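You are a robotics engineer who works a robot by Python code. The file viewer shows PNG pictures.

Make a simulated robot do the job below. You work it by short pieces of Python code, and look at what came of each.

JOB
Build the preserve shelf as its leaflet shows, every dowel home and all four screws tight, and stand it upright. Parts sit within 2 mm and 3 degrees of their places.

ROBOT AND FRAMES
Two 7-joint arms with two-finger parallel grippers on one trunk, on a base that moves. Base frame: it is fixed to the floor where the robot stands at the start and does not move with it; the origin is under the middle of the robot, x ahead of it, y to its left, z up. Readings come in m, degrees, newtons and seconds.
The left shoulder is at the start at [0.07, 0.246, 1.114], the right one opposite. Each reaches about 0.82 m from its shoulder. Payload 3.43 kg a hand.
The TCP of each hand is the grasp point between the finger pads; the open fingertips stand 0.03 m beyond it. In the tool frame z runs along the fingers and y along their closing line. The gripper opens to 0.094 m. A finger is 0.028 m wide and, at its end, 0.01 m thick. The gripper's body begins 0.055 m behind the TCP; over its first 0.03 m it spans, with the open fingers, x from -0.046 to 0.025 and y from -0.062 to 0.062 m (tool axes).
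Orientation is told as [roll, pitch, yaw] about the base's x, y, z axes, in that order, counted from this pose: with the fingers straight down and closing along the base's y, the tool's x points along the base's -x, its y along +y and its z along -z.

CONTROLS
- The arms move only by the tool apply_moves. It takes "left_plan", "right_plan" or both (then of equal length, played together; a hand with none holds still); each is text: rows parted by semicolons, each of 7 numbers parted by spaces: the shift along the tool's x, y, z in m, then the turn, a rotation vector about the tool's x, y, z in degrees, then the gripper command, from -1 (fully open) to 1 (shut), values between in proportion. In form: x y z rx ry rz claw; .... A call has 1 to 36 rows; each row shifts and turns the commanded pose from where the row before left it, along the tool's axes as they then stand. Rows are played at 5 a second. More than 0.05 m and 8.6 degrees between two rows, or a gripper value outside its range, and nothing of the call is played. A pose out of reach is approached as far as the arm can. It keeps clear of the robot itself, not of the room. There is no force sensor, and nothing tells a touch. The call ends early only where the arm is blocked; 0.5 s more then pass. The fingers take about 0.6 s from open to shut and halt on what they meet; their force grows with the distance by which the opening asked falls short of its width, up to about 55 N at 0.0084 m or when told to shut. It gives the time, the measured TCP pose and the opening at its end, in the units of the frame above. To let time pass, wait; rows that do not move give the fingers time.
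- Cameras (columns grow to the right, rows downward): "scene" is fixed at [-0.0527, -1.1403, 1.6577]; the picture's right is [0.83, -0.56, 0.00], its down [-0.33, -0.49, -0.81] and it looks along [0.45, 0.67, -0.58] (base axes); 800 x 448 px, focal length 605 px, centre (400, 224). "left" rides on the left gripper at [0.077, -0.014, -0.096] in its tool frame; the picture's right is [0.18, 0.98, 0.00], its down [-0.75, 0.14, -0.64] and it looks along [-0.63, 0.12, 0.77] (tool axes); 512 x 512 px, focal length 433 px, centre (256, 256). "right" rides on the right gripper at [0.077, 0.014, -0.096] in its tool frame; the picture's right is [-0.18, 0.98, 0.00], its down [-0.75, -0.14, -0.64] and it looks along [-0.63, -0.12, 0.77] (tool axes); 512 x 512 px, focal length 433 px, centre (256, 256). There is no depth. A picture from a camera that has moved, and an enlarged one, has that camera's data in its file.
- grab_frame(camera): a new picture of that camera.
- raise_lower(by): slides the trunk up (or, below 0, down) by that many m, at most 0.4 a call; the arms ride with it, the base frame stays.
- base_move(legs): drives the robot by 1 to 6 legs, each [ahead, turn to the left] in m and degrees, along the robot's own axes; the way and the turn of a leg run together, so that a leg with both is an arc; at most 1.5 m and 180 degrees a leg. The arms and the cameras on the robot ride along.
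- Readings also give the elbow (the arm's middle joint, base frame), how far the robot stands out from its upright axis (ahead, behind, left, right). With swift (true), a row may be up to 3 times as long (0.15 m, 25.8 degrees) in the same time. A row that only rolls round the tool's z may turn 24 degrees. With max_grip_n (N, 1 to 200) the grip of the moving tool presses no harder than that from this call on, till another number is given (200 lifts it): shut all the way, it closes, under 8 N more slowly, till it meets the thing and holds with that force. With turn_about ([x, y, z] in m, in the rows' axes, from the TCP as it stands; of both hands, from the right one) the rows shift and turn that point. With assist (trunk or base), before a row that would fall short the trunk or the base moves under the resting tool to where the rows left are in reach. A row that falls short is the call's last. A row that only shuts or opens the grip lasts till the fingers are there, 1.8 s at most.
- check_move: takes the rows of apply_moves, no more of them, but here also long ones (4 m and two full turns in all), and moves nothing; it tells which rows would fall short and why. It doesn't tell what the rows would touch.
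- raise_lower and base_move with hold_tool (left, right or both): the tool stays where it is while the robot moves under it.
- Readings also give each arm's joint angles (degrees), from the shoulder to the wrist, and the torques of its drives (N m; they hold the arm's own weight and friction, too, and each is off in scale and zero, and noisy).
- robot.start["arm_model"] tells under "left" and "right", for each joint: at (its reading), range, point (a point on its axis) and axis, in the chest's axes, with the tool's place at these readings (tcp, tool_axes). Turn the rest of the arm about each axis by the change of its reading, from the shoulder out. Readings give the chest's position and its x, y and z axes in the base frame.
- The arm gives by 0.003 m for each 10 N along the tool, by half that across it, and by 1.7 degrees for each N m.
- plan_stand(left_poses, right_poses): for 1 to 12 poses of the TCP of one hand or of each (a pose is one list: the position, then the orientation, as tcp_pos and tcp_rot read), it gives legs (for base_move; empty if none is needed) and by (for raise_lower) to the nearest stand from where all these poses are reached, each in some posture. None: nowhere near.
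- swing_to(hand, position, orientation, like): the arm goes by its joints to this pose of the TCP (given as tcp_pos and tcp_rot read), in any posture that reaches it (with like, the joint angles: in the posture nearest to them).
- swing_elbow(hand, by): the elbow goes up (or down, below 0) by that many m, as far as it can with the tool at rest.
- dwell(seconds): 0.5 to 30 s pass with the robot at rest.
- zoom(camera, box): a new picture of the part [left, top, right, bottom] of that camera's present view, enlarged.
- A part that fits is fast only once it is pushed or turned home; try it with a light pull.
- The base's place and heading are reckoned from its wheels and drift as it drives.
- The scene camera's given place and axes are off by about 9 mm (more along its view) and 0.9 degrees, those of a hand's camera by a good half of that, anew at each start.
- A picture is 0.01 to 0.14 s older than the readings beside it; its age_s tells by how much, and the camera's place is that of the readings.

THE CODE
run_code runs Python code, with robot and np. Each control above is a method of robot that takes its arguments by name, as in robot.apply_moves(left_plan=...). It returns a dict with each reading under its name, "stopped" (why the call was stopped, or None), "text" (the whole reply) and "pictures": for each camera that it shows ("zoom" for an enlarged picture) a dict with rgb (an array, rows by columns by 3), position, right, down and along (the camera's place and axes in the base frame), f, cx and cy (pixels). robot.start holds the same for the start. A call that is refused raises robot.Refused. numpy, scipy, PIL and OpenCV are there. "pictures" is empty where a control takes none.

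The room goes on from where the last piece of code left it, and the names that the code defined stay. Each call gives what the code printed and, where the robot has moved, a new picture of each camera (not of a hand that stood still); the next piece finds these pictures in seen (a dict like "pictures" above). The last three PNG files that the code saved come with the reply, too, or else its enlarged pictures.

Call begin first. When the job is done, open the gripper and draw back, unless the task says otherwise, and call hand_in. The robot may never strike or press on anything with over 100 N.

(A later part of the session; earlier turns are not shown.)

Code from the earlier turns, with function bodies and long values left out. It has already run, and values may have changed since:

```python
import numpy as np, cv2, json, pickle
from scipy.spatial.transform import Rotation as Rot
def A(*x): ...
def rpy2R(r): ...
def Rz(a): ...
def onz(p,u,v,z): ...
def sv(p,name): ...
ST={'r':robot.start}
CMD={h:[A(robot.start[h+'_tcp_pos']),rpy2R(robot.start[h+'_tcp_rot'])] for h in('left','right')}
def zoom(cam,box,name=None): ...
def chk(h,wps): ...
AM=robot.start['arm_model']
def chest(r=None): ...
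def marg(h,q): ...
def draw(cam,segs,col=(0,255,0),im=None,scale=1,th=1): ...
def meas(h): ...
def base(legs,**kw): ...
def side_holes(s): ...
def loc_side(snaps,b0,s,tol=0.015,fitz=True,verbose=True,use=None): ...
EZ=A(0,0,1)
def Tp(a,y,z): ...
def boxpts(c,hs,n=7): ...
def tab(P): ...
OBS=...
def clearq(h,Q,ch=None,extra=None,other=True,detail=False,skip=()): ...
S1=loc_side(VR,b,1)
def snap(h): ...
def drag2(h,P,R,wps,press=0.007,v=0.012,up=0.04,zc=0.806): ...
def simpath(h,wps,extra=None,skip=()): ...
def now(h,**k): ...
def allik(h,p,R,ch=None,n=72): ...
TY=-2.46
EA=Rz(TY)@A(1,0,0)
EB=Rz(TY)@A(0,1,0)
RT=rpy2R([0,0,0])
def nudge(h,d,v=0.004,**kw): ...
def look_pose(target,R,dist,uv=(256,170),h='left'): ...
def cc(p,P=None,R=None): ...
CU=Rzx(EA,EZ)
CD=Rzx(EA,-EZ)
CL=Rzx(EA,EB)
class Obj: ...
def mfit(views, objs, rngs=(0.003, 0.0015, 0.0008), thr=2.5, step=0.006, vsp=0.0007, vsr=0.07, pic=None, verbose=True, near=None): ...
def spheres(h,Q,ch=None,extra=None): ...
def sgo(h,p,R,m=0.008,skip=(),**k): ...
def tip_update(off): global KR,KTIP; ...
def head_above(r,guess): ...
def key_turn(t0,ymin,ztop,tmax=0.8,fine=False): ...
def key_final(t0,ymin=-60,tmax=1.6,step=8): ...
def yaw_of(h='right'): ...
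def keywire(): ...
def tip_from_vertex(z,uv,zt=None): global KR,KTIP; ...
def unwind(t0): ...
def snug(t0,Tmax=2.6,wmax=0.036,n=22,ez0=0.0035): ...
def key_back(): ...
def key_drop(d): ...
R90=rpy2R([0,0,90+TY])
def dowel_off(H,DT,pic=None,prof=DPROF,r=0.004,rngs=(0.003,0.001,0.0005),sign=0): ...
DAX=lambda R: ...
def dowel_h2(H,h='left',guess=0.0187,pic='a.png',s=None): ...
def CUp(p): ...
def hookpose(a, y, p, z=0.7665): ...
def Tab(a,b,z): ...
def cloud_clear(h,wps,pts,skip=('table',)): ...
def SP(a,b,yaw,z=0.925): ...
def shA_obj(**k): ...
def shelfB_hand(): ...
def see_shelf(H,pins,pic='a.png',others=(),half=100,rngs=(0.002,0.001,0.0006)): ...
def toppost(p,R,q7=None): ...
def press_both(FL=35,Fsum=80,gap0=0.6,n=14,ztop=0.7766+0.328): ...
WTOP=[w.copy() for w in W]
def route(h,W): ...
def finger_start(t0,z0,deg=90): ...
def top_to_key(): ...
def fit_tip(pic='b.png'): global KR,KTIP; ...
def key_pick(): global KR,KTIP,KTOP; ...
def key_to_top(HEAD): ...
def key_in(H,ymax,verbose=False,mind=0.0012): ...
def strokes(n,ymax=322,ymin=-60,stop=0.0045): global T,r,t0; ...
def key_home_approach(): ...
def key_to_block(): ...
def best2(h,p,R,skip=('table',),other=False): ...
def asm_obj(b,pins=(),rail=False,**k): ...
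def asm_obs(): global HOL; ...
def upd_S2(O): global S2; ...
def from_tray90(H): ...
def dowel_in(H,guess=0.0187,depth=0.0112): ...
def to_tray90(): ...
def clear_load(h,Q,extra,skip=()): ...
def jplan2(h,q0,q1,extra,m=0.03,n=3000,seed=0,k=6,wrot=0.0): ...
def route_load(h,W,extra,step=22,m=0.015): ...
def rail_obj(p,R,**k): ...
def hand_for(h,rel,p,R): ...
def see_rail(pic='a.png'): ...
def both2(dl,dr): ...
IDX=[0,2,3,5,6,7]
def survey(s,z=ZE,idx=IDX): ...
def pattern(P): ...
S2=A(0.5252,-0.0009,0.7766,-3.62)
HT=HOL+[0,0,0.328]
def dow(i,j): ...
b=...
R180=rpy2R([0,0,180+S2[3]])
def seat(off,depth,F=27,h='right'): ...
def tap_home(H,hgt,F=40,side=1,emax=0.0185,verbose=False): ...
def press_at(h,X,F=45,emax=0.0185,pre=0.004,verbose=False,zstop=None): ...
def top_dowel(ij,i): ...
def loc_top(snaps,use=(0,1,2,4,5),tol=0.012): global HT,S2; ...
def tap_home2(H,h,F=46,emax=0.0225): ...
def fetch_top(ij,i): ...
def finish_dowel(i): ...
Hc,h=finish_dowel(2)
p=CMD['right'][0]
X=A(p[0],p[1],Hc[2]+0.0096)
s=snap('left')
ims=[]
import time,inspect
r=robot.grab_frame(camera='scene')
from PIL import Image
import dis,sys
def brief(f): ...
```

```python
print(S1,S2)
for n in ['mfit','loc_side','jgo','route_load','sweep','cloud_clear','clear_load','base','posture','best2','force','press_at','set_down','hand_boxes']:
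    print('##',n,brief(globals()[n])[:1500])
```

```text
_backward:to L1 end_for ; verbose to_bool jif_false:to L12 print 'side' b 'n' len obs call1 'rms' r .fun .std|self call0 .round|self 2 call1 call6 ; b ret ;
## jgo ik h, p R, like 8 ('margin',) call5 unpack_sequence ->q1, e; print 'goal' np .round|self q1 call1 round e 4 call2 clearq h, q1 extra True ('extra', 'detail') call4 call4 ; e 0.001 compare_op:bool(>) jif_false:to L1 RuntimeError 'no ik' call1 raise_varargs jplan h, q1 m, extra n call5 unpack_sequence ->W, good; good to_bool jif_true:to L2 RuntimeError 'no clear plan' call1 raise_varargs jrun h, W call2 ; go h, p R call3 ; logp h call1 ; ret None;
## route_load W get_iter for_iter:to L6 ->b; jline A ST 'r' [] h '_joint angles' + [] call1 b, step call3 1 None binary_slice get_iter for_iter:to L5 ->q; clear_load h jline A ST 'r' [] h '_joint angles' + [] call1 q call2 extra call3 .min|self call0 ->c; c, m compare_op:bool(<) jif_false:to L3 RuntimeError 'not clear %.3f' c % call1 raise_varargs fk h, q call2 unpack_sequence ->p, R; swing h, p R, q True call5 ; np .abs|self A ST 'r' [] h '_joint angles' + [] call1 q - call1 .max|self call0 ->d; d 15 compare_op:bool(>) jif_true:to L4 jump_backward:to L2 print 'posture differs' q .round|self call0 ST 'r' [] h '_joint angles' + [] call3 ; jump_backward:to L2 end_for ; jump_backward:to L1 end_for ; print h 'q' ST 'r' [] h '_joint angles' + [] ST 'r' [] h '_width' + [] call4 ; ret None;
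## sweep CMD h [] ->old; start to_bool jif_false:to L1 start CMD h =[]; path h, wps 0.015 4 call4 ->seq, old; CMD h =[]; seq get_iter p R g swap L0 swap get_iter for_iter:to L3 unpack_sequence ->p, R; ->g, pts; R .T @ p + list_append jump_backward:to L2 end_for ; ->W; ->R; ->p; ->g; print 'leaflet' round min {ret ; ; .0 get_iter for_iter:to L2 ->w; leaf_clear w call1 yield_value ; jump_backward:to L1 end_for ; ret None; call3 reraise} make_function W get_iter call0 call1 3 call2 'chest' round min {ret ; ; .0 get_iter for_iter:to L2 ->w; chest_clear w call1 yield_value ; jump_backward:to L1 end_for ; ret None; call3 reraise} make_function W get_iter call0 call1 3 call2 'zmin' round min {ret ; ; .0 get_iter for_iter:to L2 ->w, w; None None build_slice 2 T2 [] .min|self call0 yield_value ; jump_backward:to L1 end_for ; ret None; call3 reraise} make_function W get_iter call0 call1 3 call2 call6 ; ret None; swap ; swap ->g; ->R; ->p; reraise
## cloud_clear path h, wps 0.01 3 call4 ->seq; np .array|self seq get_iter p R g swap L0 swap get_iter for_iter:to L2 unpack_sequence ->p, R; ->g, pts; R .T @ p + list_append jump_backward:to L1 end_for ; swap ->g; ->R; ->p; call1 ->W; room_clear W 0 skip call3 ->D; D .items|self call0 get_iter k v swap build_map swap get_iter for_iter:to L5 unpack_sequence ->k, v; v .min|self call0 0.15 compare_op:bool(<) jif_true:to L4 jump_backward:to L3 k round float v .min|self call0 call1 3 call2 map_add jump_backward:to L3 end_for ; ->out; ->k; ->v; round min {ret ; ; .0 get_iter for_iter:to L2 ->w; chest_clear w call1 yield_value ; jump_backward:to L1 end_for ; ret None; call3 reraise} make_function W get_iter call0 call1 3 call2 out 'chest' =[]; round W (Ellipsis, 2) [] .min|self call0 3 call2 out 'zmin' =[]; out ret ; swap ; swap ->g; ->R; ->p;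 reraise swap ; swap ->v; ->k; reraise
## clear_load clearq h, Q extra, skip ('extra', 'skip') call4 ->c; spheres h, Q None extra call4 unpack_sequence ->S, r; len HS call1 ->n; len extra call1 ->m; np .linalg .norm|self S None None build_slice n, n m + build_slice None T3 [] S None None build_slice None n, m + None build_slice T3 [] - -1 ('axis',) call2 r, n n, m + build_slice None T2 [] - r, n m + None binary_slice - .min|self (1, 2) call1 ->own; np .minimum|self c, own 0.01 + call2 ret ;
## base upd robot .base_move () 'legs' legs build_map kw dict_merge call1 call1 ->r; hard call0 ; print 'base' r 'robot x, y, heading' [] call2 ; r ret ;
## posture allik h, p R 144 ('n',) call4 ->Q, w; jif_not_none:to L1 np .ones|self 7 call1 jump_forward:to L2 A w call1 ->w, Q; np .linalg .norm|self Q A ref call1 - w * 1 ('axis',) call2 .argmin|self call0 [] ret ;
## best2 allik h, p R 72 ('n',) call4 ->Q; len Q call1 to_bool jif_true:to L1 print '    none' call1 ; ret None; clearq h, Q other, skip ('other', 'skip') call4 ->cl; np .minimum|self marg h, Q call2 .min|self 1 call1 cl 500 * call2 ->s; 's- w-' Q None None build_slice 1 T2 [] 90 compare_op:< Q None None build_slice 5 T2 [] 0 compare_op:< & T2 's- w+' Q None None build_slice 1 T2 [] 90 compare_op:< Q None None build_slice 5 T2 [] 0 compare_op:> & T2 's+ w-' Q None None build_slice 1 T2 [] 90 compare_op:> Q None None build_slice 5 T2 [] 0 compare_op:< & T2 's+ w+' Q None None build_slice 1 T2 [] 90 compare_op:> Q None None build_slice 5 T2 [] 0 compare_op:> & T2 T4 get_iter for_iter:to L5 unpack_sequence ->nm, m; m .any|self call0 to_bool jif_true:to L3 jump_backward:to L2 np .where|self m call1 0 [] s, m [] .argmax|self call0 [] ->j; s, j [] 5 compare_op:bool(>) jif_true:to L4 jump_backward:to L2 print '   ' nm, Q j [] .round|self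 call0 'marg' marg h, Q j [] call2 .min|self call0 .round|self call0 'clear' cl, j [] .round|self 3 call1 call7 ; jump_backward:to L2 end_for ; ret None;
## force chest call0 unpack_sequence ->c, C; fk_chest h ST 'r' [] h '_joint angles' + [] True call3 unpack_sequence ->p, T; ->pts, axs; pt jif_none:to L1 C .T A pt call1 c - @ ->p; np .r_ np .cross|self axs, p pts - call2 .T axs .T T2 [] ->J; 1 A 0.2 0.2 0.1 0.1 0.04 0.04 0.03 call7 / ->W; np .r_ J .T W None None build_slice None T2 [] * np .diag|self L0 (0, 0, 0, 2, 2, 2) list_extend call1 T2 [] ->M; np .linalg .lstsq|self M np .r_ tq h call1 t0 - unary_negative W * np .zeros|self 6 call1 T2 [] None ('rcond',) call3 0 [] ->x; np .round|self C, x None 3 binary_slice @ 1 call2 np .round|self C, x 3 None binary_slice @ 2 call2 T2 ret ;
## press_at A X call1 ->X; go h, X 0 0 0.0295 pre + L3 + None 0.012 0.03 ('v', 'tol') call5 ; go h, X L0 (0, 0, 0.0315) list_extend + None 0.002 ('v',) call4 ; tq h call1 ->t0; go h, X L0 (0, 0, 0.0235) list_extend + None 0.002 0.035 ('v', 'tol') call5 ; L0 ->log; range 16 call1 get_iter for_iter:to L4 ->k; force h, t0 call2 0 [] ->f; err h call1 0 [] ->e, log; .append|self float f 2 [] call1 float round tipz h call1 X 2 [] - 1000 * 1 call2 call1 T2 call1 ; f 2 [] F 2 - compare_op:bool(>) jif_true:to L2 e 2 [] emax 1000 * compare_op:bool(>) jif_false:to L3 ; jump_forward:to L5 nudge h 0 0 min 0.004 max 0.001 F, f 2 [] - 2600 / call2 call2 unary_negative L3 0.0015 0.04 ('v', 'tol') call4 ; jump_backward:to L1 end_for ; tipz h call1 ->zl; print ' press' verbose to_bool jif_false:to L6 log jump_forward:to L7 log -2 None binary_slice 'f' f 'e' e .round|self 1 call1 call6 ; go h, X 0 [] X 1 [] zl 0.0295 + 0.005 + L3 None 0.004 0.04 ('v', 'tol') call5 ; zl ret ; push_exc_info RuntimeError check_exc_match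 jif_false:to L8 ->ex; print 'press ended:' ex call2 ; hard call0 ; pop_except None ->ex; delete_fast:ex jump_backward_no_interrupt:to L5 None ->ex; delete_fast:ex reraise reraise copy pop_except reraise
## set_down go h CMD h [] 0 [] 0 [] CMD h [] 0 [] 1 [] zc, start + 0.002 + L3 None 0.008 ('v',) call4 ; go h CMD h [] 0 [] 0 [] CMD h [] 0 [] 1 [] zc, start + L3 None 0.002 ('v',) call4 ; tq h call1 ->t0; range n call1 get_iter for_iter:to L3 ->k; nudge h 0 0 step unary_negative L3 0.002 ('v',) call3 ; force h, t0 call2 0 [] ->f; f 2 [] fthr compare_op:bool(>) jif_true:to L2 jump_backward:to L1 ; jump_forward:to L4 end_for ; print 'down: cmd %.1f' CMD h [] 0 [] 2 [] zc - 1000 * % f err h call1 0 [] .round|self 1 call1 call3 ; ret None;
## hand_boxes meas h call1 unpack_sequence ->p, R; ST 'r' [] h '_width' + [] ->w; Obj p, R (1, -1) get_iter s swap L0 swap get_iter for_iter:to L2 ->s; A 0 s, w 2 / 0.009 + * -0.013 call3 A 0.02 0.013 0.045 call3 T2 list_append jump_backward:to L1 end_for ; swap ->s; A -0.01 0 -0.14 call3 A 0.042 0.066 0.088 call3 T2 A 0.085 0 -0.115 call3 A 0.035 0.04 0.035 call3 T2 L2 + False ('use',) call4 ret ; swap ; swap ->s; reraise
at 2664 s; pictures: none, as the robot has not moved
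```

```python
print(brief(Obj.__init__))
s=brief(mfit);print(s[1500:])
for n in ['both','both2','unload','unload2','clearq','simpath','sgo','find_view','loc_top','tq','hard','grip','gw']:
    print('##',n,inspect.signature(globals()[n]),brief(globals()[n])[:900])
```

```text
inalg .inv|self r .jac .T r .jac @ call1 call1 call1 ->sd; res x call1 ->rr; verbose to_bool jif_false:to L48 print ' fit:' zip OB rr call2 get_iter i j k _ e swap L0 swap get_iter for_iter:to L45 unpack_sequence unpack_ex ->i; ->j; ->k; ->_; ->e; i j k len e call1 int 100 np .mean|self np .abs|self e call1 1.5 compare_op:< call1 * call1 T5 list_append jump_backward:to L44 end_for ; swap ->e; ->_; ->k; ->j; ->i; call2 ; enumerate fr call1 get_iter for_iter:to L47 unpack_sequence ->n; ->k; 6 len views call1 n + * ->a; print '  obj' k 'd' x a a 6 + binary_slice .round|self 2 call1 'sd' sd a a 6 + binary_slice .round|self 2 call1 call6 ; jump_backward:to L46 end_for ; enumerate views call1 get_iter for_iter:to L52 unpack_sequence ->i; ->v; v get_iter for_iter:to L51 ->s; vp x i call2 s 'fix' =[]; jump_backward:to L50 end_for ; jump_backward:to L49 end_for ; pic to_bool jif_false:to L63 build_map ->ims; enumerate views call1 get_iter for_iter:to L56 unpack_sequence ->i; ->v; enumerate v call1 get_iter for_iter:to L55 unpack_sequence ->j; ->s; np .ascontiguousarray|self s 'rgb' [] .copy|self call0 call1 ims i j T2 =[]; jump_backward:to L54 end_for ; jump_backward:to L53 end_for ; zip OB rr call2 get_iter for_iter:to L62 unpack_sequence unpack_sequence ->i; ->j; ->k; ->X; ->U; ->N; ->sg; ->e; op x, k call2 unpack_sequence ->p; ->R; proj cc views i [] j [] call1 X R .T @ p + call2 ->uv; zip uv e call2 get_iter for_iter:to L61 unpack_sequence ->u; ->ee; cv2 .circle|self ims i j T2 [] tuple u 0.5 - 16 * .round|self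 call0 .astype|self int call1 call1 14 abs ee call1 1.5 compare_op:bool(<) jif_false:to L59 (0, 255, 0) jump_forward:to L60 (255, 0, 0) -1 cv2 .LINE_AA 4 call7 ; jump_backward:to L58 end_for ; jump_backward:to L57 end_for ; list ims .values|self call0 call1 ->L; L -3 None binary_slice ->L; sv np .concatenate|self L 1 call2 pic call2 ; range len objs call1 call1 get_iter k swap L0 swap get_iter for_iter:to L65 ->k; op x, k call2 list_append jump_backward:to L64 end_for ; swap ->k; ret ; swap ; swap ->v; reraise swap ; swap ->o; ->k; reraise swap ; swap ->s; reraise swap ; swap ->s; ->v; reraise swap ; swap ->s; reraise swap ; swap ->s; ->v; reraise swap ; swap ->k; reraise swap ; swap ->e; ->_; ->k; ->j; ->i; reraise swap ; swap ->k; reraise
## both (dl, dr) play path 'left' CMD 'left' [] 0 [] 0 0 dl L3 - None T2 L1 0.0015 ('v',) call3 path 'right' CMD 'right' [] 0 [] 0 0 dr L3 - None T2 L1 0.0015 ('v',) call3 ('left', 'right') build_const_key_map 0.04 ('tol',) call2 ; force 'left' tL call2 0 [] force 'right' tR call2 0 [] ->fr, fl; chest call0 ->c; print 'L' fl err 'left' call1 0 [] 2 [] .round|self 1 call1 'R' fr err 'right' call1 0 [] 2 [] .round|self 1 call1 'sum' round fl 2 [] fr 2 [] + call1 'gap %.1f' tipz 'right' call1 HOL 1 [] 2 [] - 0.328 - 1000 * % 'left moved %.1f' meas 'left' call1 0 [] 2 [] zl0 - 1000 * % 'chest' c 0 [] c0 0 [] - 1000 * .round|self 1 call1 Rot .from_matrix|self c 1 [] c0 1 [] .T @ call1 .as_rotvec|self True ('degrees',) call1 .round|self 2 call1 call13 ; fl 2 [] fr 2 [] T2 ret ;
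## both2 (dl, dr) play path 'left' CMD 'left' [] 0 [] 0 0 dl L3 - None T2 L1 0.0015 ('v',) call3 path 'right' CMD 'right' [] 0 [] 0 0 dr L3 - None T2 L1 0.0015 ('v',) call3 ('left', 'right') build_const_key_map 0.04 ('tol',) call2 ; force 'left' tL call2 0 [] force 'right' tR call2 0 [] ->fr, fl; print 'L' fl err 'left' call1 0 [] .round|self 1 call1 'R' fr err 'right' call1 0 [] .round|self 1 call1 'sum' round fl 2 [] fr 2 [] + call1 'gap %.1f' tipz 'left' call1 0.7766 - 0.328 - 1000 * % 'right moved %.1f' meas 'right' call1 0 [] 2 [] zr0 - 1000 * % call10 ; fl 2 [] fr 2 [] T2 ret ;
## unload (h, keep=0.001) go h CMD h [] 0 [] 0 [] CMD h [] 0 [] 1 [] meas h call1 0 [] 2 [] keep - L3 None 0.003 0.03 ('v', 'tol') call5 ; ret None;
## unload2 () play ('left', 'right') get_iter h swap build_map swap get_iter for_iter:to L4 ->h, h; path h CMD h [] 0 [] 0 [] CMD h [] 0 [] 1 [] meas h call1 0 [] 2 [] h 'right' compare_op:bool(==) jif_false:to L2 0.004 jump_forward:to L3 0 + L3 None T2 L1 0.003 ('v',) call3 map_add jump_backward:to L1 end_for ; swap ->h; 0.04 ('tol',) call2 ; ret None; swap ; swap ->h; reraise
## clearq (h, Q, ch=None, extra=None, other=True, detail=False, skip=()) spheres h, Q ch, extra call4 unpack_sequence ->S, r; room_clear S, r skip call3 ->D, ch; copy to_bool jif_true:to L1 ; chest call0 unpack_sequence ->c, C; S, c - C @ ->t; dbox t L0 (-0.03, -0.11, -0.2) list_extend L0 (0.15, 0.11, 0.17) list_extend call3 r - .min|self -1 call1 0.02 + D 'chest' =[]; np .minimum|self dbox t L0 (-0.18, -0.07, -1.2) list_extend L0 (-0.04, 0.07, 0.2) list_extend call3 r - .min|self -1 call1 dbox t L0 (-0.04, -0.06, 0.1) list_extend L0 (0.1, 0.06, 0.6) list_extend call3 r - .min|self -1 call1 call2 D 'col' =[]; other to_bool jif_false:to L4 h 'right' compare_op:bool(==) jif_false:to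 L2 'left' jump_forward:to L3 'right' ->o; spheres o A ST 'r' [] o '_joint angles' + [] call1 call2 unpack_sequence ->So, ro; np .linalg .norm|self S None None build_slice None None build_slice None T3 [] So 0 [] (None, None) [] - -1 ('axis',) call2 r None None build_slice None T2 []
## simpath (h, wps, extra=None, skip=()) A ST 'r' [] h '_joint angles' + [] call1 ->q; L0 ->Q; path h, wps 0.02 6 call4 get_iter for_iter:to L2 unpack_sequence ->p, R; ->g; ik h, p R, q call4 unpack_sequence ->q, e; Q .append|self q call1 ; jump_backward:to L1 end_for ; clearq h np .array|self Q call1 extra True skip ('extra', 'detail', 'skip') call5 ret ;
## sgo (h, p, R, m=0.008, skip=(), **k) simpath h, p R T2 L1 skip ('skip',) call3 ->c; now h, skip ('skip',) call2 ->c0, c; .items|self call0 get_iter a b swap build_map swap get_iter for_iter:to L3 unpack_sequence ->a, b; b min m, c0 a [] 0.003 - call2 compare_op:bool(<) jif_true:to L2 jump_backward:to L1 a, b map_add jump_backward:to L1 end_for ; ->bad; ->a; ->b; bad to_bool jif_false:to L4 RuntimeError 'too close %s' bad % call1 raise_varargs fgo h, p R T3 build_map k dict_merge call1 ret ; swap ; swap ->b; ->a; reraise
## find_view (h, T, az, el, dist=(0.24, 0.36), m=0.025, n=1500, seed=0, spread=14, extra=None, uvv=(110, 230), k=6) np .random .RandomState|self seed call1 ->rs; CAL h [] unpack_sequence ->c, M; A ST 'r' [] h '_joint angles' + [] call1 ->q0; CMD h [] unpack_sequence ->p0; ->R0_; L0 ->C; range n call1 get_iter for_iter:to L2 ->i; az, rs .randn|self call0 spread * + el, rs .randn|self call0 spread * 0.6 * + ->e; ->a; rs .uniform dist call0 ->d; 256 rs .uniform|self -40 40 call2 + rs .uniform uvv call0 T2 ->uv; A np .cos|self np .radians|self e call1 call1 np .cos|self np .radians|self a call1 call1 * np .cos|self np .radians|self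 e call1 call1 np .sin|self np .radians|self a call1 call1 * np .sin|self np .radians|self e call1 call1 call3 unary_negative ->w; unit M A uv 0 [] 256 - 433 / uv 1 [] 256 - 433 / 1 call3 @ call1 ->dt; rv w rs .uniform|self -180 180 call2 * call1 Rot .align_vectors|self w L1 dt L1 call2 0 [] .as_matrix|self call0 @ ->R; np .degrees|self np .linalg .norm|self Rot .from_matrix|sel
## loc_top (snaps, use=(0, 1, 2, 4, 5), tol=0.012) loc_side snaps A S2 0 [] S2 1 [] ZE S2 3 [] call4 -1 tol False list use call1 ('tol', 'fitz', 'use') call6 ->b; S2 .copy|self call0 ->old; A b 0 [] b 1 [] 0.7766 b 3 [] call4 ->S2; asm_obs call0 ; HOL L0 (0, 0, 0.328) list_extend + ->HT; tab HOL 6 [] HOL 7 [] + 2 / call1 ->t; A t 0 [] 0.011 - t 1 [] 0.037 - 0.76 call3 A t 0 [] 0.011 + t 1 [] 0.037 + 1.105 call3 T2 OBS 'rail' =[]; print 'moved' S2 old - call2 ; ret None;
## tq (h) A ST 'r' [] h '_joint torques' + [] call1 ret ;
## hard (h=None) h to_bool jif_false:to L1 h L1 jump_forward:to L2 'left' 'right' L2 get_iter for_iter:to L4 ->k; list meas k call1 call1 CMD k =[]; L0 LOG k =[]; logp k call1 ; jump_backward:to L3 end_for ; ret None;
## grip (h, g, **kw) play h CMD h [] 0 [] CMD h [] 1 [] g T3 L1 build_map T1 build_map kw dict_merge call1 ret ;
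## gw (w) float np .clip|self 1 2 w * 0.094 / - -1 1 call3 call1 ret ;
at 2664 s; pictures: none, as the robot has not moved
```

```python
print(S1,S2)
print(brief(Obj.__init__)[:1500])
print(brief(mfit)[:3500])
print(brief(loc_side)[:1500])
```

```text
[  0.4921  -0.352    0.7765 177.0142] [ 0.5247 -0.0068  0.7766 -3.1706]
A p call1 R .copy|self call0 list boxes call1 list holes call1 list pins call1 sp, sr use T8 unpack_sequence s ->p; s ->R; s ->boxes; s ->holes; s ->pins; s ->sp; s ->sr; s ->use; ret None;
views get_iter v swap L0 swap get_iter for_iter:to L2 ->v; best_pose v 0 [] call1 list_append jump_backward:to L1 end_for ; swap ->v; ->BP; enumerate objs call1 get_iter k o swap L0 swap get_iter for_iter:to L5 unpack_sequence ->k, o; np .any|self A o .sp L1 call1 0 compare_op:> call1 to_bool jif_true:to L4 jump_backward:to L3 k list_append jump_backward:to L3 end_for ; swap ->o; ->k; ->fr; np .zeros|self 6 len views call1 * 6 len fr call1 * + call1 ->x; views get_iter v s swap L0 swap get_iter for_iter:to L9 ->v, v; get_iter s swap L0 swap get_iter for_iter:to L8 ->s; gaussian_filter s 'rgb' [] .astype|self float call1 (0.8, 0.8, 0) call2 list_append jump_backward:to L7 end_for ; swap ->s; list_append jump_backward:to L6 end_for ; ->G; ->v; ->s; views get_iter v s swap L0 swap get_iter for_iter:to L13 ->v, v; get_iter s swap L0 swap get_iter for_iter:to L12 ->s; cv2 .dilate|self selfmask s call1 np .ones|self (9, 9) np .uint8 call2 call2 list_append jump_backward:to L11 end_for ; swap ->s; list_append jump_backward:to L10 end_for ; ->MK; ->v; ->s; BP T1 {BP i [] 0 [] x 6 i * 6 i * 3 + binary_slice 0.001 * + rv x 6 i * 3 + 6 i * 6 + binary_slice call1 BP i [] 1 [] @ T2 ret ;} make_function set_function_attribute:closure ->vp; fr objs views T3 {objs k [] ->o; k fr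 contains_op jif_false:to L1 o .p o .R T2 ret ; x 6 len views call1 fr .index|self k call1 + * None binary_slice None 6 binary_slice ->d, o; .p d None 3 binary_slice 0.001 * + rv d 3 None binary_slice call1 o .R @ T2 ret ;} make_function set_function_attribute:closure ->op; np .concatenate|self vsp 1000.0 * L1 3 * vsr L1 3 * + L1 len views call1 * fr get_iter k swap L0 swap get_iter for_iter:to L15 ->k; np .r_ np .ones|self 3 call1 objs k [] .sp * 1000.0 * np .ones|self 3 call1 objs k [] .sr * T2 [] list_append jump_backward:to L14 end_for ; swap ->k; + call1 ->sig; rngs get_iter for_iter:to L43 ->rng; L0 ->OB; enumerate views call1 get_iter for_iter:to L40 unpack_sequence ->i; ->v; enumerate v call1 get_iter for_iter:to L39 unpack_sequence ->j; ->s; cc s L1 vp x i call2 list_extend call6 call0 ->cam; enumerate objs call1 get_iter for_iter:to L38 unpack_sequence ->k, o; o .use to_bool jif_true:to L20 jump_backward:to L19 op x, k call2 unpack_sequence ->p; ->R; features Obj p R o .boxes o .holes o .pins call5 cam step, s 'f' [] 900 compare_op:bool(>) jif_false:to L21 0.5 jump_forward:to L22 1 * call3 unpack_sequence ->X; ->T; ->K; X R .T @ p + ->W; W cam 'position' [] - cam 'along' [] @ ->dep; proj cam W call2 ->U; dep 0.03 compare_op:> U .min|self 1 call1 5 compare_op:> & U .max|self 1 call1 507 compare_op:< & ->m; near jif_none:to L23 m np .linalg .norm|self W near 0 [] - 1 ('axis',) call2 near 1 [] compare_op:< &= ->m; m m copy copy [] MK i [] j [] U m 1 T2 [] .astype|self int call1 U m 0 T2 [] .astype|self int call1 T2 [] 0 compare_op:== &= swap swap =[]; enumerate objs call1 get_iter for_iter:to L33 unpack_sequence ->k2; ->o2; op x k2 call2 unpack_sequence ->p2; ->R2; k2 k compare_op:bool(==) jif_false:to L25 -0.0004 jump_forward:to L26 0.0 ->grow; o2 .boxes get_iter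 for_iter:to L30 unpack_sequence ->c; ->hs; m hits cam 'position' [] W unit cam 'position' [] W .mean|self 0 call1 - call1 k2 k compare_op:bool(==) jif_false:to L28 0 jump_forward:to L29 0.001 * + p2 R2 c @ + R2 hs grow + call5 unary_invert &= ->m; jump_backward:to L27 end_for ; o2 .pins get_iter for_iter:to L32 unpack_sequence ->c; ->ax; ->L; hits cam 'position' [] W p2 R2 c ax L * 2 / - @ + R2 Rzy ax np .cross|
side_holes s call1 ->X; A b0 call1 ->b; range 2 call1 get_iter for_iter:to L11 ->it; L0 ->obs; snaps get_iter for_iter:to L10 ->sn; cc sn call1 ->cam; place X b call2 ->W; blobs sn call1 get_iter for_iter:to L9 unpack_sequence ->u, v; ->ar; refine_blob sn, u v np .sqrt|self ar np .pi / call1 call4 ->c; c jif_not_none:to L4 jump_backward:to L3 onz cam, c 0 [] c 1 [] b 2 [] call4 ->P; np .linalg .norm|self W P - 1 ('axis',) call2 ->d; d .min|self call0 it 0 compare_op:bool(==) jif_false:to L5 tol jump_forward:to L6 0.003 compare_op:bool(<) jif_true:to L7 jump_backward:to L3 use jif_none:to L8 d .argmin|self call0 use contains_op jif_true:to L8 jump_backward:to L3 obs .append|self cam d .argmin|self call0 c T3 call1 ; jump_backward:to L3 end_for ; jump_backward:to L2 end_for ; X b0 fitz obs T4 {place X x call2 ->W; np .r_ np .concatenate|self obs get_iter c j uv swap L0 swap get_iter for_iter:to L2 unpack_sequence ->c, j; ->uv; proj c, W j [] call2 uv - list_append jump_backward:to L1 end_for ; swap ->uv; ->j; ->c; call1 x 2 [] b0 2 [] - fitz to_bool jif_false:to L3 10 * T2 [] ret ; 1000000.0 * T2 [] ret ; swap ; swap ->uv; ->j; ->c; reraise} make_function set_function_attribute:closure ->f; least_squares f b 'soft_l1' L0 (0.001, 0.001, 0.001, 0.3) list_extend ('loss', 'x_scale') call4 ->r; r .x ->b; jump_backward:to L1 end_for ; verbose to_bool jif_false:to L12 print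 'side' b 'n' len obs call1 'rms' r .fun .std|self call0 .round|self 2 call1 call6 ; b ret ;
at 2664 s; pictures: none, as the robot has not moved
```

```python
print(now('right'))
c=A(S1[0],S1[1],0.7765)
P=look_pose(c,RT,0.30,uv=(256,190),h='right');print(P,tab(P))
print(simpath('right',[(P,RT)]),chk('right',[(P,RT)]))
sgo('right',P,RT)
s=snap('right')
b=loc_side([s],S1,1,fitz=False)
print(b,tab(b[:3]),ST['r']['right_joint angles'])
```

```text
{'leaflet': 0.077, 'table': 0.138, 'tray': 0.096, 'tools': 0.157, 'post': 0.922, 'riser': 0.397, 'bench': 0.326, 's1': 0.141, 'shA': 0.51, 'shB': 0.388, 'rail': 0.296, 'chest': 0.192, 'col': 0.223, 'other': 0.56}
[ 0.4242 -0.3401  0.9298] [-0.0091 -0.3409  0.9298]
{'leaflet': 0.086, 'table': 0.081, 'tray': 0.092, 'tools': 0.168, 'post': 0.792, 'riser': 0.404, 'bench': 0.341, 's1': 0.08, 'shA': 0.376, 'shB': 0.236, 'rail': 0.118, 'chest': 0.158, 'col': 0.198, 'other': 0.522} right hand would fall short: row 1 (row 1: joint 4 at its end (1 is at the shoulder); short by 0.095 m and 0.0 degrees; no clear posture reaches the last pose from here; it does with the base -0.1 m ahead and 0.0 to the left; it does with the tool turned by [-21.0, 21.0, 0.0] degrees about the base axes; with assist the robot looks for a place from which the rows are in reach)
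Traceback (most recent call last):
  File "code261", line 5, in <module>
    sgo('right',P,RT)
    ~~~^^^^^^^^^^^^^^
RuntimeError: right hand would fall short: row 1 (row 1: joint 4 at its end (1 is at the shoulder); short by 0.095 m and 0.0 degrees; no clear posture reaches the last pose from here; it does with the base -0.1 m ahead and 0.0 to the left; it does with the tool turned by [-21.0, 21.0, 0.0] degrees about the base axes; with assist the robot looks for a place from which the rows are in reach)
at 2664 s; pictures: scene
```

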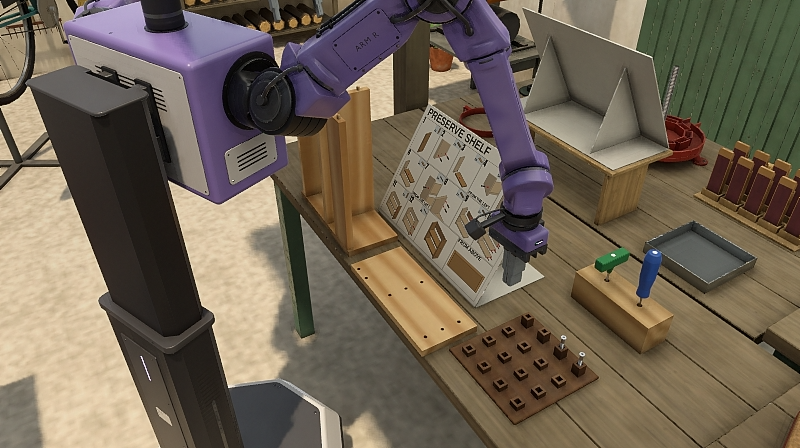

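```python
CR=CL@Rz(180)
print(CR)
c0,C0=chest();print(c0,C0)
print(brief(allik)[:600]);print(brief(marg)[:400])
hd=A(np.cos(np.radians(21)),np.sin(np.radians(21)),0)
def fam(h,p,R,ch,skip=('table','s1','shA','shB','rail')):
    Q=allik(h,p,R,ch=ch,n=72)
    if not len(Q): print('   none');return
    cl=clearq(h,Q,ch=ch,other=False,skip=skip);mg=marg(h,Q).min(1);s=np.minimum(mg,cl*500)
    for nm,m in (('s-w-',(Q[:,1]<90)&(Q[:,5]<0)),('s-w+',(Q[:,1]<90)&(Q[:,5]>0)),('s+w-',(Q[:,1]>90)&(Q[:,5]<0)),('s+w+',(Q[:,1]>90)&(Q[:,5]>0))):
        if m.any():
            j=np.where(m)[0][s[m].argmax()]
            if s[j]>3: print('   ',nm,Q[j].round(),'marg',mg[j].round(),'cl',cl[j].round(3))
for back in (0.16,0.24,0.32):
    ch=(c0-hd*back,C0)
    print('BACK',back)
    for nm,p,R in (('pick CL',Tp(-0.032,-0.38,0.7685),CL),('pick CR',Tp(-0.032,-0.38,0.7685),CR),('put CL',Tp(0.025,0.045,1.125),CL),('put CR',Tp(0.025,0.045,1.125),CR)):
        print(' ',nm);fam('right',p,R,ch)
```

```text
[[-0.0429 -0.      0.9991]
 [-0.9991 -0.     -0.0429]
 [ 0.     -1.      0.    ]]
[ 0.1292 -0.1198  1.2562] [[ 0.9345 -0.3559  0.0005]
 [ 0.3559  0.9345 -0.0006]
 [-0.0003  0.0007  1.    ]]
ch copy to_bool jif_true:to L1 ; chest call0 unpack_sequence ->c, C; C .T A p call1 c - @ ->p, C; .T R @ ->R; Z0 h [] unpack_sequence ->p0, T0; ->pts, ax; pts 1 [] pts 3 [] pts 5 [] ->W0, E; ->S; p, R None None build_slice 2 T2 [] 0.19 * - ->W; np .linalg .norm|self W, S - call1 ->d; np .radians|self np .linspace|self 12 179 200 call3 call1 ->g; np .linalg .norm|self rotn ax 3 [] g call2 W0, E - @ E + S - 1 ('axis',) call2 ->dd; d dd .max|self call0 compare_op:bool(>) jif_true:to L2 d dd .min|self call0 compare_op:bool(<) jif_false:to L3 np .zeros|self (0, 7) call1 ret ; np .interp|self d unar
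A AM h [] 'range' [] call1 ->rg; np .minimum|self q, rg None None build_slice 0 T2 [] - rg None None build_slice 1 T2 [] q - call2 ret ;
BACK 0.16
  pick CL
    s-w- [ -11.   46.  118.   87.  132. -104.  -99.] marg 29.0 cl 0.122
    s-w+ [   4.   49.   96.   87. -109.  117.   11.] marg 47.0 cl 0.122
    s+w- [ 161.  138.  -50.   87.  120.  -95. -104.] marg 9.0 cl 0.122
    s+w+ [ 161.  138.  -50.   87. -117.   95.   19.] marg 9.0 cl 0.122
  pick CR
    s-w- [ -11.   46.  118.   87.  132. -104.   81.] marg 29.0 cl 0.122
    s-w+ [  55.   -7.   -9.   87.  -25.  151. -131.] marg 13.0 cl 0.092
    s+w- [161. 138. -50.  87. 120. -95.  76.] marg 9.0 cl 0.122
    s+w+ [ 161.  138.  -50.   87. -117.   95. -161.] marg 9.0 cl 0.122
  put CL
    s-w- [  66.    2.   90.   92. -143. -148. -119.] marg 16.0 cl 0.102
    s-w+ [ 55.   1. 100.  92. -90. 137. -61.] marg 24.0 cl 0.097
  put CR
    s-w- [  66.    2.   90.   92. -143. -148.   61.] marg 16.0 cl 0.102
    s-w+ [ 55.   1. 100.  92. -90. 137. 119.] marg 24.0 cl 0.097
BACK 0.24
  pick CL
    s-w- [  -0.   43.  116.   82.  133.  -95. -105.] marg 31.0 cl 0.122
    s-w+ [ 19.  46.  88.  82. -96. 111.  15.] marg 53.0 cl 0.122
  pick CR
    s-w- [ -0.  43. 116.  82. 133. -95.  75.] marg 31.0 cl 0.122
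    s-w+ [  62.    4.    2.   82.  -33.  139. -136.] marg 25.0 cl 0.116
  put CL
    s-w- [  79.   -2.   81.   75. -142. -127. -124.] marg 21.0 cl 0.096
    s-w+ [ 72.  -1.  88.  75. -60. 125. -38.] marg 22.0 cl 0.096
  put CR
    s-w- [  79.   -2.   81.   75. -142. -127.   56.] marg 21.0 cl 0.096
    s-w+ [ 72.  -1.  88.  75. -60. 125. 142.] marg 22.0 cl 0.096
BACK 0.32
  pick CL
    s-w- [  64.   10.   10.   71. -128. -121.  -51.] marg 33.0 cl 0.122
    s-w+ [ 31.  40.  82.  71. -84. 102.  21.] marg 62.0 cl 0.122
  pick CR
    s-w- [  64.   10.   10.   71. -128. -121.  129.] marg 33.0 cl 0.122
    s-w+ [  63.   13.   14.   71.  -37.  122. -138.] marg 34.0 cl 0.122
  put CL
    s-w- [  81.  -11.   76.   50. -148. -102. -134.] marg 12.0 cl 0.076
    s-w+ [ 75. -10.  89.  50. -45. 101. -23.] marg 13.0 cl 0.077
  put CR
    s-w- [  81.  -11.   76.   50. -148. -102.   46.] marg 12.0 cl 0.076
    s-w+ [ 75. -10.  89.  50. -45. 101. 157.] marg 13.0 cl 0.077
at 2664 s; pictures: none, as the robot has not moved
```

```python
print(now('left'))
ch=(c0-hd*0.11,C0);print(clearq('left',A(ST['r']['left_joint angles']),ch=ch,other=False,detail=True))
ch=(c0-hd*0.22,C0);print(clearq('left',A(ST['r']['left_joint angles']),ch=ch,other=False,detail=True))
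print(clearq('right',A(ST['r']['right_joint angles']),ch=ch,other=False,detail=True))
r=base([[-0.22,0]])
print(r['stopped'],meas('right'),meas('left')[0])
c=A(S1[0],S1[1],0.7765)
P=look_pose(c,RT,0.30,uv=(256,190),h='right');print(P,tab(P))
print(simpath('right',[(P,RT)]),chk('right',[(P,RT)]))
```

```text
{'leaflet': 0.226, 'table': 0.407, 'tray': 0.822, 'tools': 0.801, 'post': 0.311, 'riser': 0.405, 'bench': 1.186, 's1': 0.584, 'shA': 0.129, 'shB': 0.25, 'rail': 0.323, 'chest': 0.185, 'col': 0.231, 'other': 0.56}
{'leaflet': 0.302, 'table': 0.407, 'tray': 0.783, 'tools': 0.793, 'post': 0.419, 'riser': 0.499, 'bench': 1.143, 's1': 0.554, 'shA': 0.1, 'shB': 0.21, 'rail': 0.269, 'chest': 0.185, 'col': 0.231}
{'leaflet': 0.388, 'table': 0.41, 'tray': 0.75, 'tools': 0.799, 'post': 0.527, 'riser': 0.599, 'bench': 1.101, 's1': 0.528, 'shA': 0.101, 'shB': 0.181, 'rail': 0.234, 'chest': 0.185, 'col': 0.231}
{'leaflet': 0.249, 'table': 0.146, 'tray': 0.128, 'tools': 0.353, 'post': 1.096, 'riser': 0.616, 'bench': 0.242, 's1': 0.186, 'shA': 0.645, 'shB': 0.53, 'rail': 0.411, 'chest': 0.192, 'col': 0.223}
base [-0.0787, -0.1962, 20.6]
None (array([ 0.368 , -0.6326,  0.9511]), array([[-1.    , -0.0086, -0.0001],
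       [-0.0086,  1.    , -0.0003],
       [ 0.0001, -0.0003, -1.    ]])) [0.3564 0.1708 1.2181]
[ 0.4242 -0.3401  0.9298] [-0.0091 -0.3409  0.9298]
{'leaflet': 0.202, 'table': 0.117, 'tray': 0.109, 'tools': 0.327, 'post': 0.82, 'riser': 0.533, 'bench': 0.261, 's1': 0.116, 'shA': 0.373, 'shB': 0.233, 'rail': 0.114, 'chest': 0.118, 'col': 0.16, 'other': 0.424} every row is in reach
at 2666 s; pictures: scene, right, left
```

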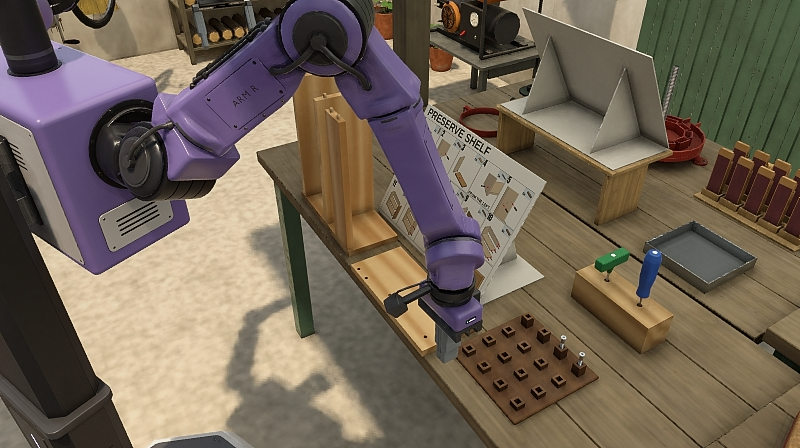

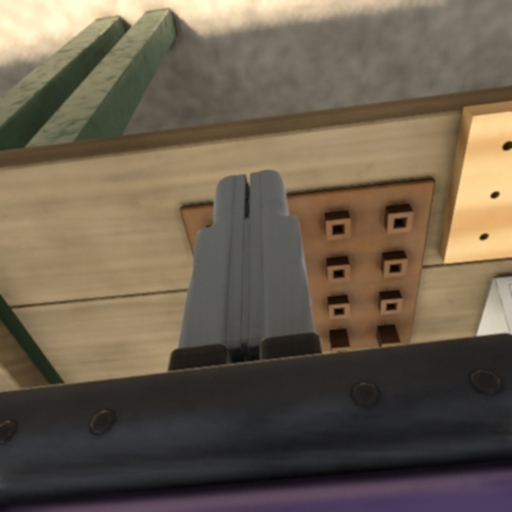

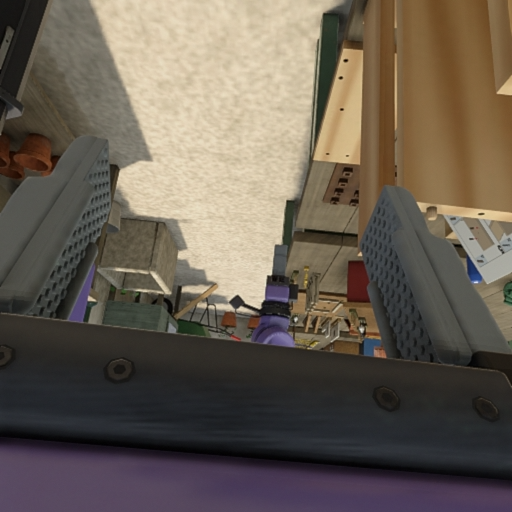

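```python
sgo('right',P,RT)
s=snap('right')
b=loc_side([s],S1,1,fitz=False)
print(b,tab(b[:3]),ST['r']['right_joint angles'])
print(brief(spheres)[:900])
```

```text
side [  0.489   -0.3493   0.7765 177.2965] n 4 rms 0.13
[  0.489   -0.3493   0.7765 177.2965] [ 0.0561 -0.3472  0.7765] [133.1, 4.2, -9.0, 117.0, 17.7, -18.9, 4.0]
fkb h, Q ch call3 unpack_sequence ->p, T; ->pts; HS .copy|self call0 ->hs; np .sign|self hs None 4 build_slice 1 T2 [] call1 ST 'r' [] h '_width' + [] 2 / 0.003 + * hs None 4 build_slice 1 T2 =[]; extra jif_not_none:to L1 hs jump_forward:to L2 np .r_ hs, extra T2 [] ->hs; p None None build_slice None T2 [] np .einsum|self 'nij,kj->nki' T, hs None None build_slice None 3 build_slice T2 [] call3 + L1 ->S; list hs None None build_slice 3 T2 [] call1 ->r; (0.0, 0.25, 0.5, 0.75) get_iter for_iter:to L6 ->t, S; .append|self pts None None build_slice 3 T2 [] 1 t - * pts None None build_slice 5 T2 [] t * + None None build_slice None T2 [] call1 ; r .append|self t 0 compare_op:bool(==) jif_false:to L4 0.068 jump_forward:to L5 0.052 call1 ; jump_backward:to L3 end_for ; (0.45, 0.72) get_iter for_iter:to L8 ->t, S; .append|self pts None None build_slice 1 T2 [] 1 t - * pts None None build_slice 3 T
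at 2669 s; pictures: scene, right
```

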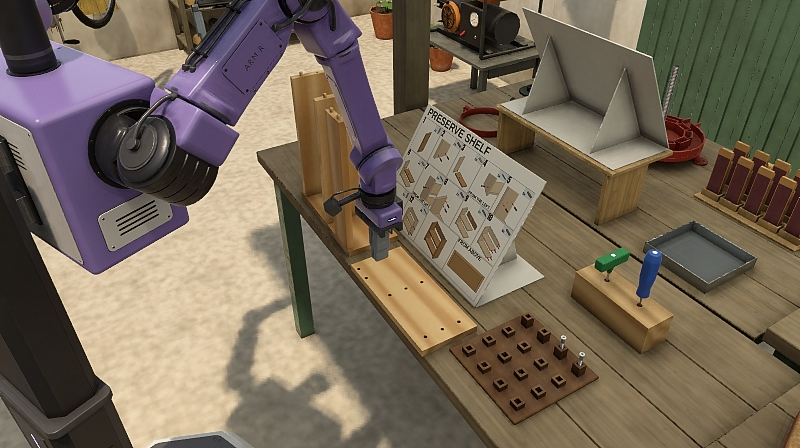

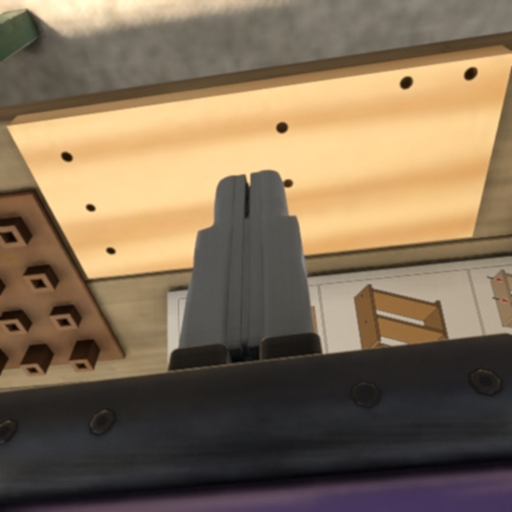

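```python
S1=b.copy()
cam=cc(s)
im=draw(cam,[(Tp(0,-0.7,0.7605),Tp(0,-0.1,0.7605)),(Tp(-0.01,-0.7,0.7605),Tp(-0.01,-0.1,0.7605))],im=s['rgb'].copy(),scale=2) if False else None
for uv in ((2,124),(510,47)):
    print(tab(onz(cam,uv[0],uv[1],0.7605)))
z1=zoom('right',[0,80,80,160],'z1.png');z2=zoom('right',[432,10,512,90],'z2.png')
```

```text
[-0.0058 -0.5095  0.7605]
[-0.0064 -0.1918  0.7605]
at 2669 s; pictures: z1.png, z2.png
```

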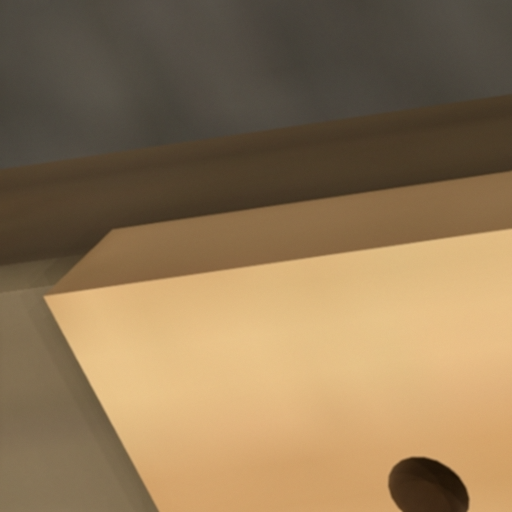

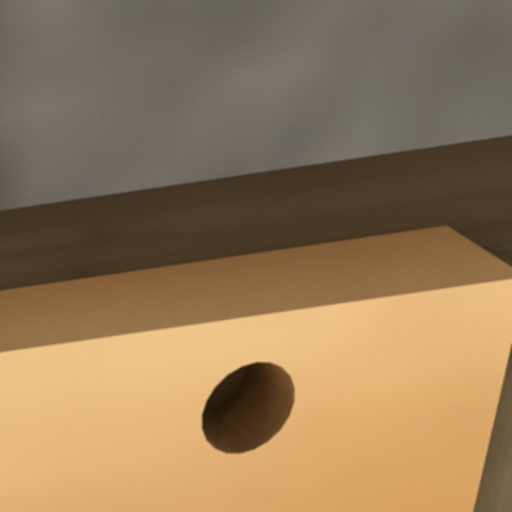

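```python
RA=Rz(TY)@RT
p0=A(S1[0],S1[1],0)+EA*0.012
p1=p0-EA*0.050
drag2('right',p0[:2],RA,[(p1[0],p1[1],0)])
P=look_pose(A(S1[0]-0.04,S1[1],0.7765),RT,0.30,uv=(256,150),h='right')
sgo('right',P,RT)
s=snap('right')
b=loc_side([s],S1-A(0.04,0,0,0),1,fitz=False)
print(b,tab(b[:3]))
```

```text
press [-0.2 -1.4 12.6] [-1.4113 -1.6362  6.8774]
 drag [ 2.7183 -0.5387  7.7298] [108.0, 9.2, -6.0, 96.0, 17.1, -13.6, 2.9]
side [  0.4565  -0.3486   0.7765 168.8129] n 7 rms 0.17
[  0.4565  -0.3486   0.7765 168.8129] [ 0.0235 -0.348   0.7765]
at 2677 s; pictures: scene, right
```

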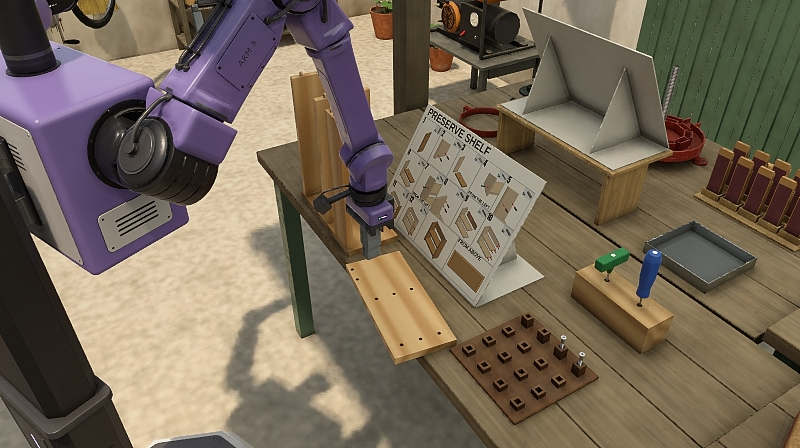

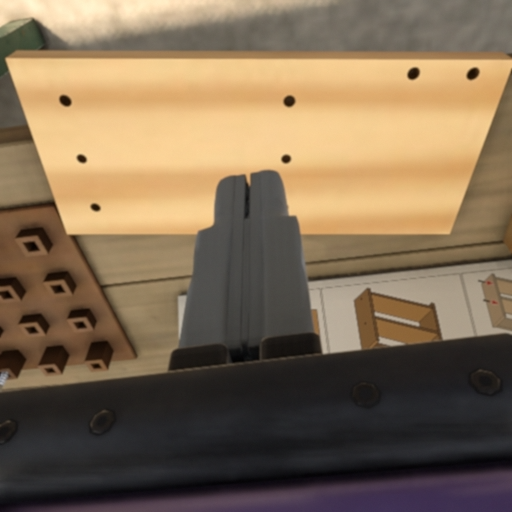

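```python
S1=b.copy()
p0=A(S1[0],S1[1],0)+EA*0.022+EB*0.012
p1=p0-EA*0.020
drag2('right',p0[:2],RA,[(p1[0],p1[1]+0.003,4)],press=0.008)
P=look_pose(A(S1[0]-0.008,S1[1],0.7765),RT,0.30,uv=(256,150),h='right')
sgo('right',P,RT)
s=snap('right')
b=loc_side([s],S1-A(0.008,0,0,-3),1,fitz=False)
print(b,tab(b[:3]))
```

```text
press [-1.  -0.5 16.8] [-0.9183 -0.5183  8.2942]
 drag [ 1.4608 -0.4277  8.6187] [107.1, 7.6, -5.2, 93.6, 15.5, -15.3, 3.1]
side [  0.4398  -0.347    0.7765 175.1453] n 5 rms 0.12
[  0.4398  -0.347    0.7765 175.1453] [ 0.0068 -0.3471  0.7765]
at 2685 s; pictures: scene
```

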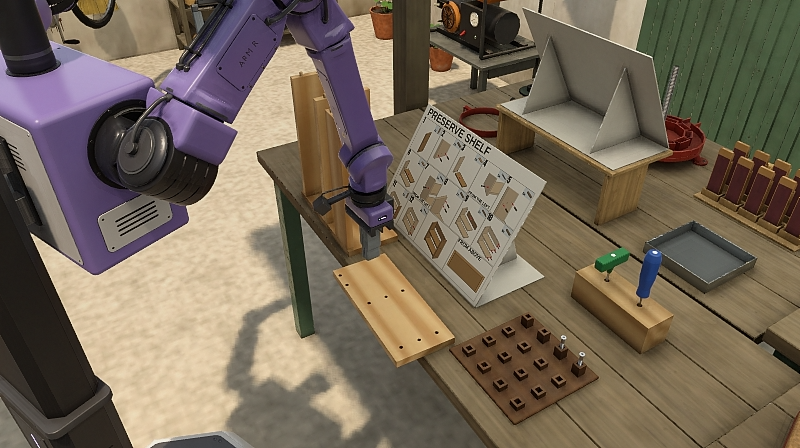

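```python
S1=b.copy()
OBS['s1']=([-0.067,-0.505,0.755],[0.08,-0.19,0.779])
Rb=Rz(S1[3]); pb=A(S1[0],S1[1],0.7685)
GY=0.04
G=pb+Rb@A(0.065-0.013,GY,0)
RG=Rz(S1[3]-180-TY)@CL
print(G,tab(G),RG)
PRE=G-RG[:,2]*0.075
for nm,p,R in (('pre',PRE,RG),('g',G,RG),('mid',Tp(-0.04,-0.36,1.02),CU),('mid',Tp(-0.04,-0.36,1.02),CD),('mid',Tp(-0.04,-0.36,1.02),CR),('hi',Tp(0.0,-0.3,1.17),CR),('put',Tp(0.022,0.035,1.125),CR)):
    print(nm);fam('right',p,R,None)
print(A(AM['right']['range']))
```

```text
[ 0.3846 -0.3825  0.7685] [-0.0468 -0.3849  0.7685] [[ 0.0846  0.      0.9964]
 [ 0.9964  0.     -0.0846]
 [ 0.      1.      0.    ]]
pre
    s-w- [ -14.   41.  119.   88.  131. -108. -101.] marg 28.0 cl 0.172
    s-w+ [   0.   44.   99.   88. -114.  122.    4.] marg 42.0 cl 0.172
    s+w- [ 162.  141.  -55.   88.  125. -104. -103.] marg 6.0 cl 0.172
    s+w+ [ 162.  141.  -55.   88. -120.  104.   12.] marg 6.0 cl 0.172
g
    s-w- [  -4.   43.  117.   84.  135. -101. -103.] marg 29.0 cl 0.124
    s-w+ [  10.   46.   96.   84. -102.  113.   12.] marg 51.0 cl 0.124
    s+w- [ 164.  143.  -45.   84.  118.  -88. -109.] marg 4.0 cl 0.124
    s+w+ [ 164.  143.  -45.   84. -114.   88.   19.] marg 4.0 cl 0.124
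mid
    s-w- [  97.   59.   21.  139. -149. -153.   18.] marg 5.0 cl 0.114
    s-w+ [ 97.  59.  21. 139. -98. 153.  69.] marg 5.0 cl 0.114
    s+w- [ 158.  110.  -36.  139.  151. -103.  -41.] marg 5.0 cl 0.114
    s+w+ [158. 110. -36. 139. -93. 103.  74.] marg 5.0 cl 0.114
mid
    s-w- [  97.   59.   21.  139. -149. -153. -162.] marg 5.0 cl 0.114
    s-w+ [  97.   59.   21.  139.  -98.  153. -111.] marg 5.0 cl 0.114
    s+w- [ 158.  110.  -36.  139.  151. -103.  139.] marg 5.0 cl 0.114
    s+w+ [ 158.  110.  -36.  139.  -93.  103. -106.] marg 5.0 cl 0.114
mid
    s-w- [  97.   59.   21.  139. -149. -153.  108.] marg 5.0 cl 0.114
    s-w+ [ 97.  59.  21. 139. -98. 153. 159.] marg 5.0 cl 0.114
    s+w- [ 158.  110.  -36.  139.  151. -103.   49.] marg 5.0 cl 0.114
    s+w+ [158. 110. -36. 139. -93. 103. 164.] marg 5.0 cl 0.114
hi
   none
put
    s-w- [  79.    1.   80.   83. -137. -134.   62.] marg 24.0 cl 0.103
    s-w+ [ 68.   2.  91.  83. -68. 131. 135.] marg 25.0 cl 0.103
[[ -66.  170.]
 [ -23.  147.]
 [-147.  147.]
 [   2.  144.]
 [-164.  164.]
 [-164.  164.]
 [-172.  172.]]
at 2685 s; pictures: none, as the robot has not moved
```

```python
from scipy.spatial.transform import Slerp
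def dense(wps,dp=0.02,dr=8):
    out=[wps[0]]
    for (p0,R0),(p1,R1) in zip(wps[:-1],wps[1:]):
        ang=np.degrees(Rot.from_matrix(R1@R0.T).magnitude())
        n=max(1,int(np.ceil(max(np.linalg.norm(p1-p0)/dp,ang/dr))))
        sl=Slerp([0,1],Rot.from_matrix([R0,R1]))
        for k in range(1,n+1): out.append((p0+(p1-p0)*k/n,sl(k/n).as_matrix()))
    return out
def dp_path(h,wps,skip=('table','s1'),ch=None,jump=16,other=False):
    D=dense(wps);L=[];S=[]
    for p,R in D:
        Q=allik(h,p,R,ch=ch,n=144)
        if not len(Q): print('no ik',tab(p));return None
        sc=np.minimum(marg(h,Q).min(1),clearq(h,Q,ch=ch,other=other,skip=skip)*500)
        m=sc>0;L.append(Q[m]);S.append(sc[m])
        if not m.any(): print('no clear',tab(p));return None
    V=[S[0]];T=[np.zeros(len(S[0]))];B=[None]
    for k in range(1,len(D)):
        d=np.abs(L[k][:,None]-L[k-1][None]);ok=d.max(2)<jump
        val=np.where(ok,np.minimum(V[-1][None],S[k][:,None]),-1e3);tt=T[-1][None]+np.linalg.norm(d,axis=2)
        j=(np.minimum(val,20)-tt*0.004).argmax(1);i=np.arange(len(j))
        V.append(val[i,j]);T.append(tt[i,j]);B.append(j)
        if V[-1].max()<0: print('break at',k,tab(D[k][0]));return None
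    j=(np.minimum(V[-1],20)-T[-1]*0.004).argmax();print('score',V[-1][j].round(1),'len',T[-1][j].round())
    Qs=[]
    for k in range(len(D)-1,-1,-1):
        Qs.append(L[k][j])
        if k: j=B[k][j]
    return D,np.array(Qs[::-1])
# board in the tool frame (CL grip)
relS=(RG.T@(pb-G),RG.T@Rb)
PTS=boxpts(A(0,0,0),A(0.065,0.15,0.008),9)@relS[1].T+relS[0]
print(PTS.min(0),PTS.max(0))
WP1=[(PRE,RG),(G,RG),(G+EZ*0.03,RG),(Tp(0.0,-0.40,0.93),CL),(Tp(0.0,-0.40,0.93),CU),(Tp(0.0,-0.40,0.93),CR),(Tp(0.07,-0.36,1.03),CR),(Tp(0.12,-0.32,1.17),CR),(Tp(0.08,-0.15,1.17),CR),(Tp(0.022,0.025,1.17),CR),(Tp(0.022,0.025,1.12),CR)]
o=dp_path('right',WP1)
if o:
    for (p,R),q in list(zip(*o))[::3]: print(tab(p).round(3),q.round(),marg('right',q).min().round())
print(cloud_clear.__name__)
old=CMD['right'];CMD['right']=[G+EZ*0.03,RG]
print(cloud_clear('right',WP1[3:-1],PTS,skip=('s1',)));CMD['right']=old
```

```text
[-0.11  -0.008 -0.013] [0.19  0.008 0.117]
no clear [ 0.0889 -0.188   1.17  ]
cloud_clear
{'leaflet': 0.064, 'table': 0.021, 'tray': 0.008, 'shA': 0.057, 'shB': 0.057, 'rail': 0.048, 'chest': np.float64(0.226), 'zmin': np.float64(0.799)}
at 2685 s; pictures: none, as the robot has not moved
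```

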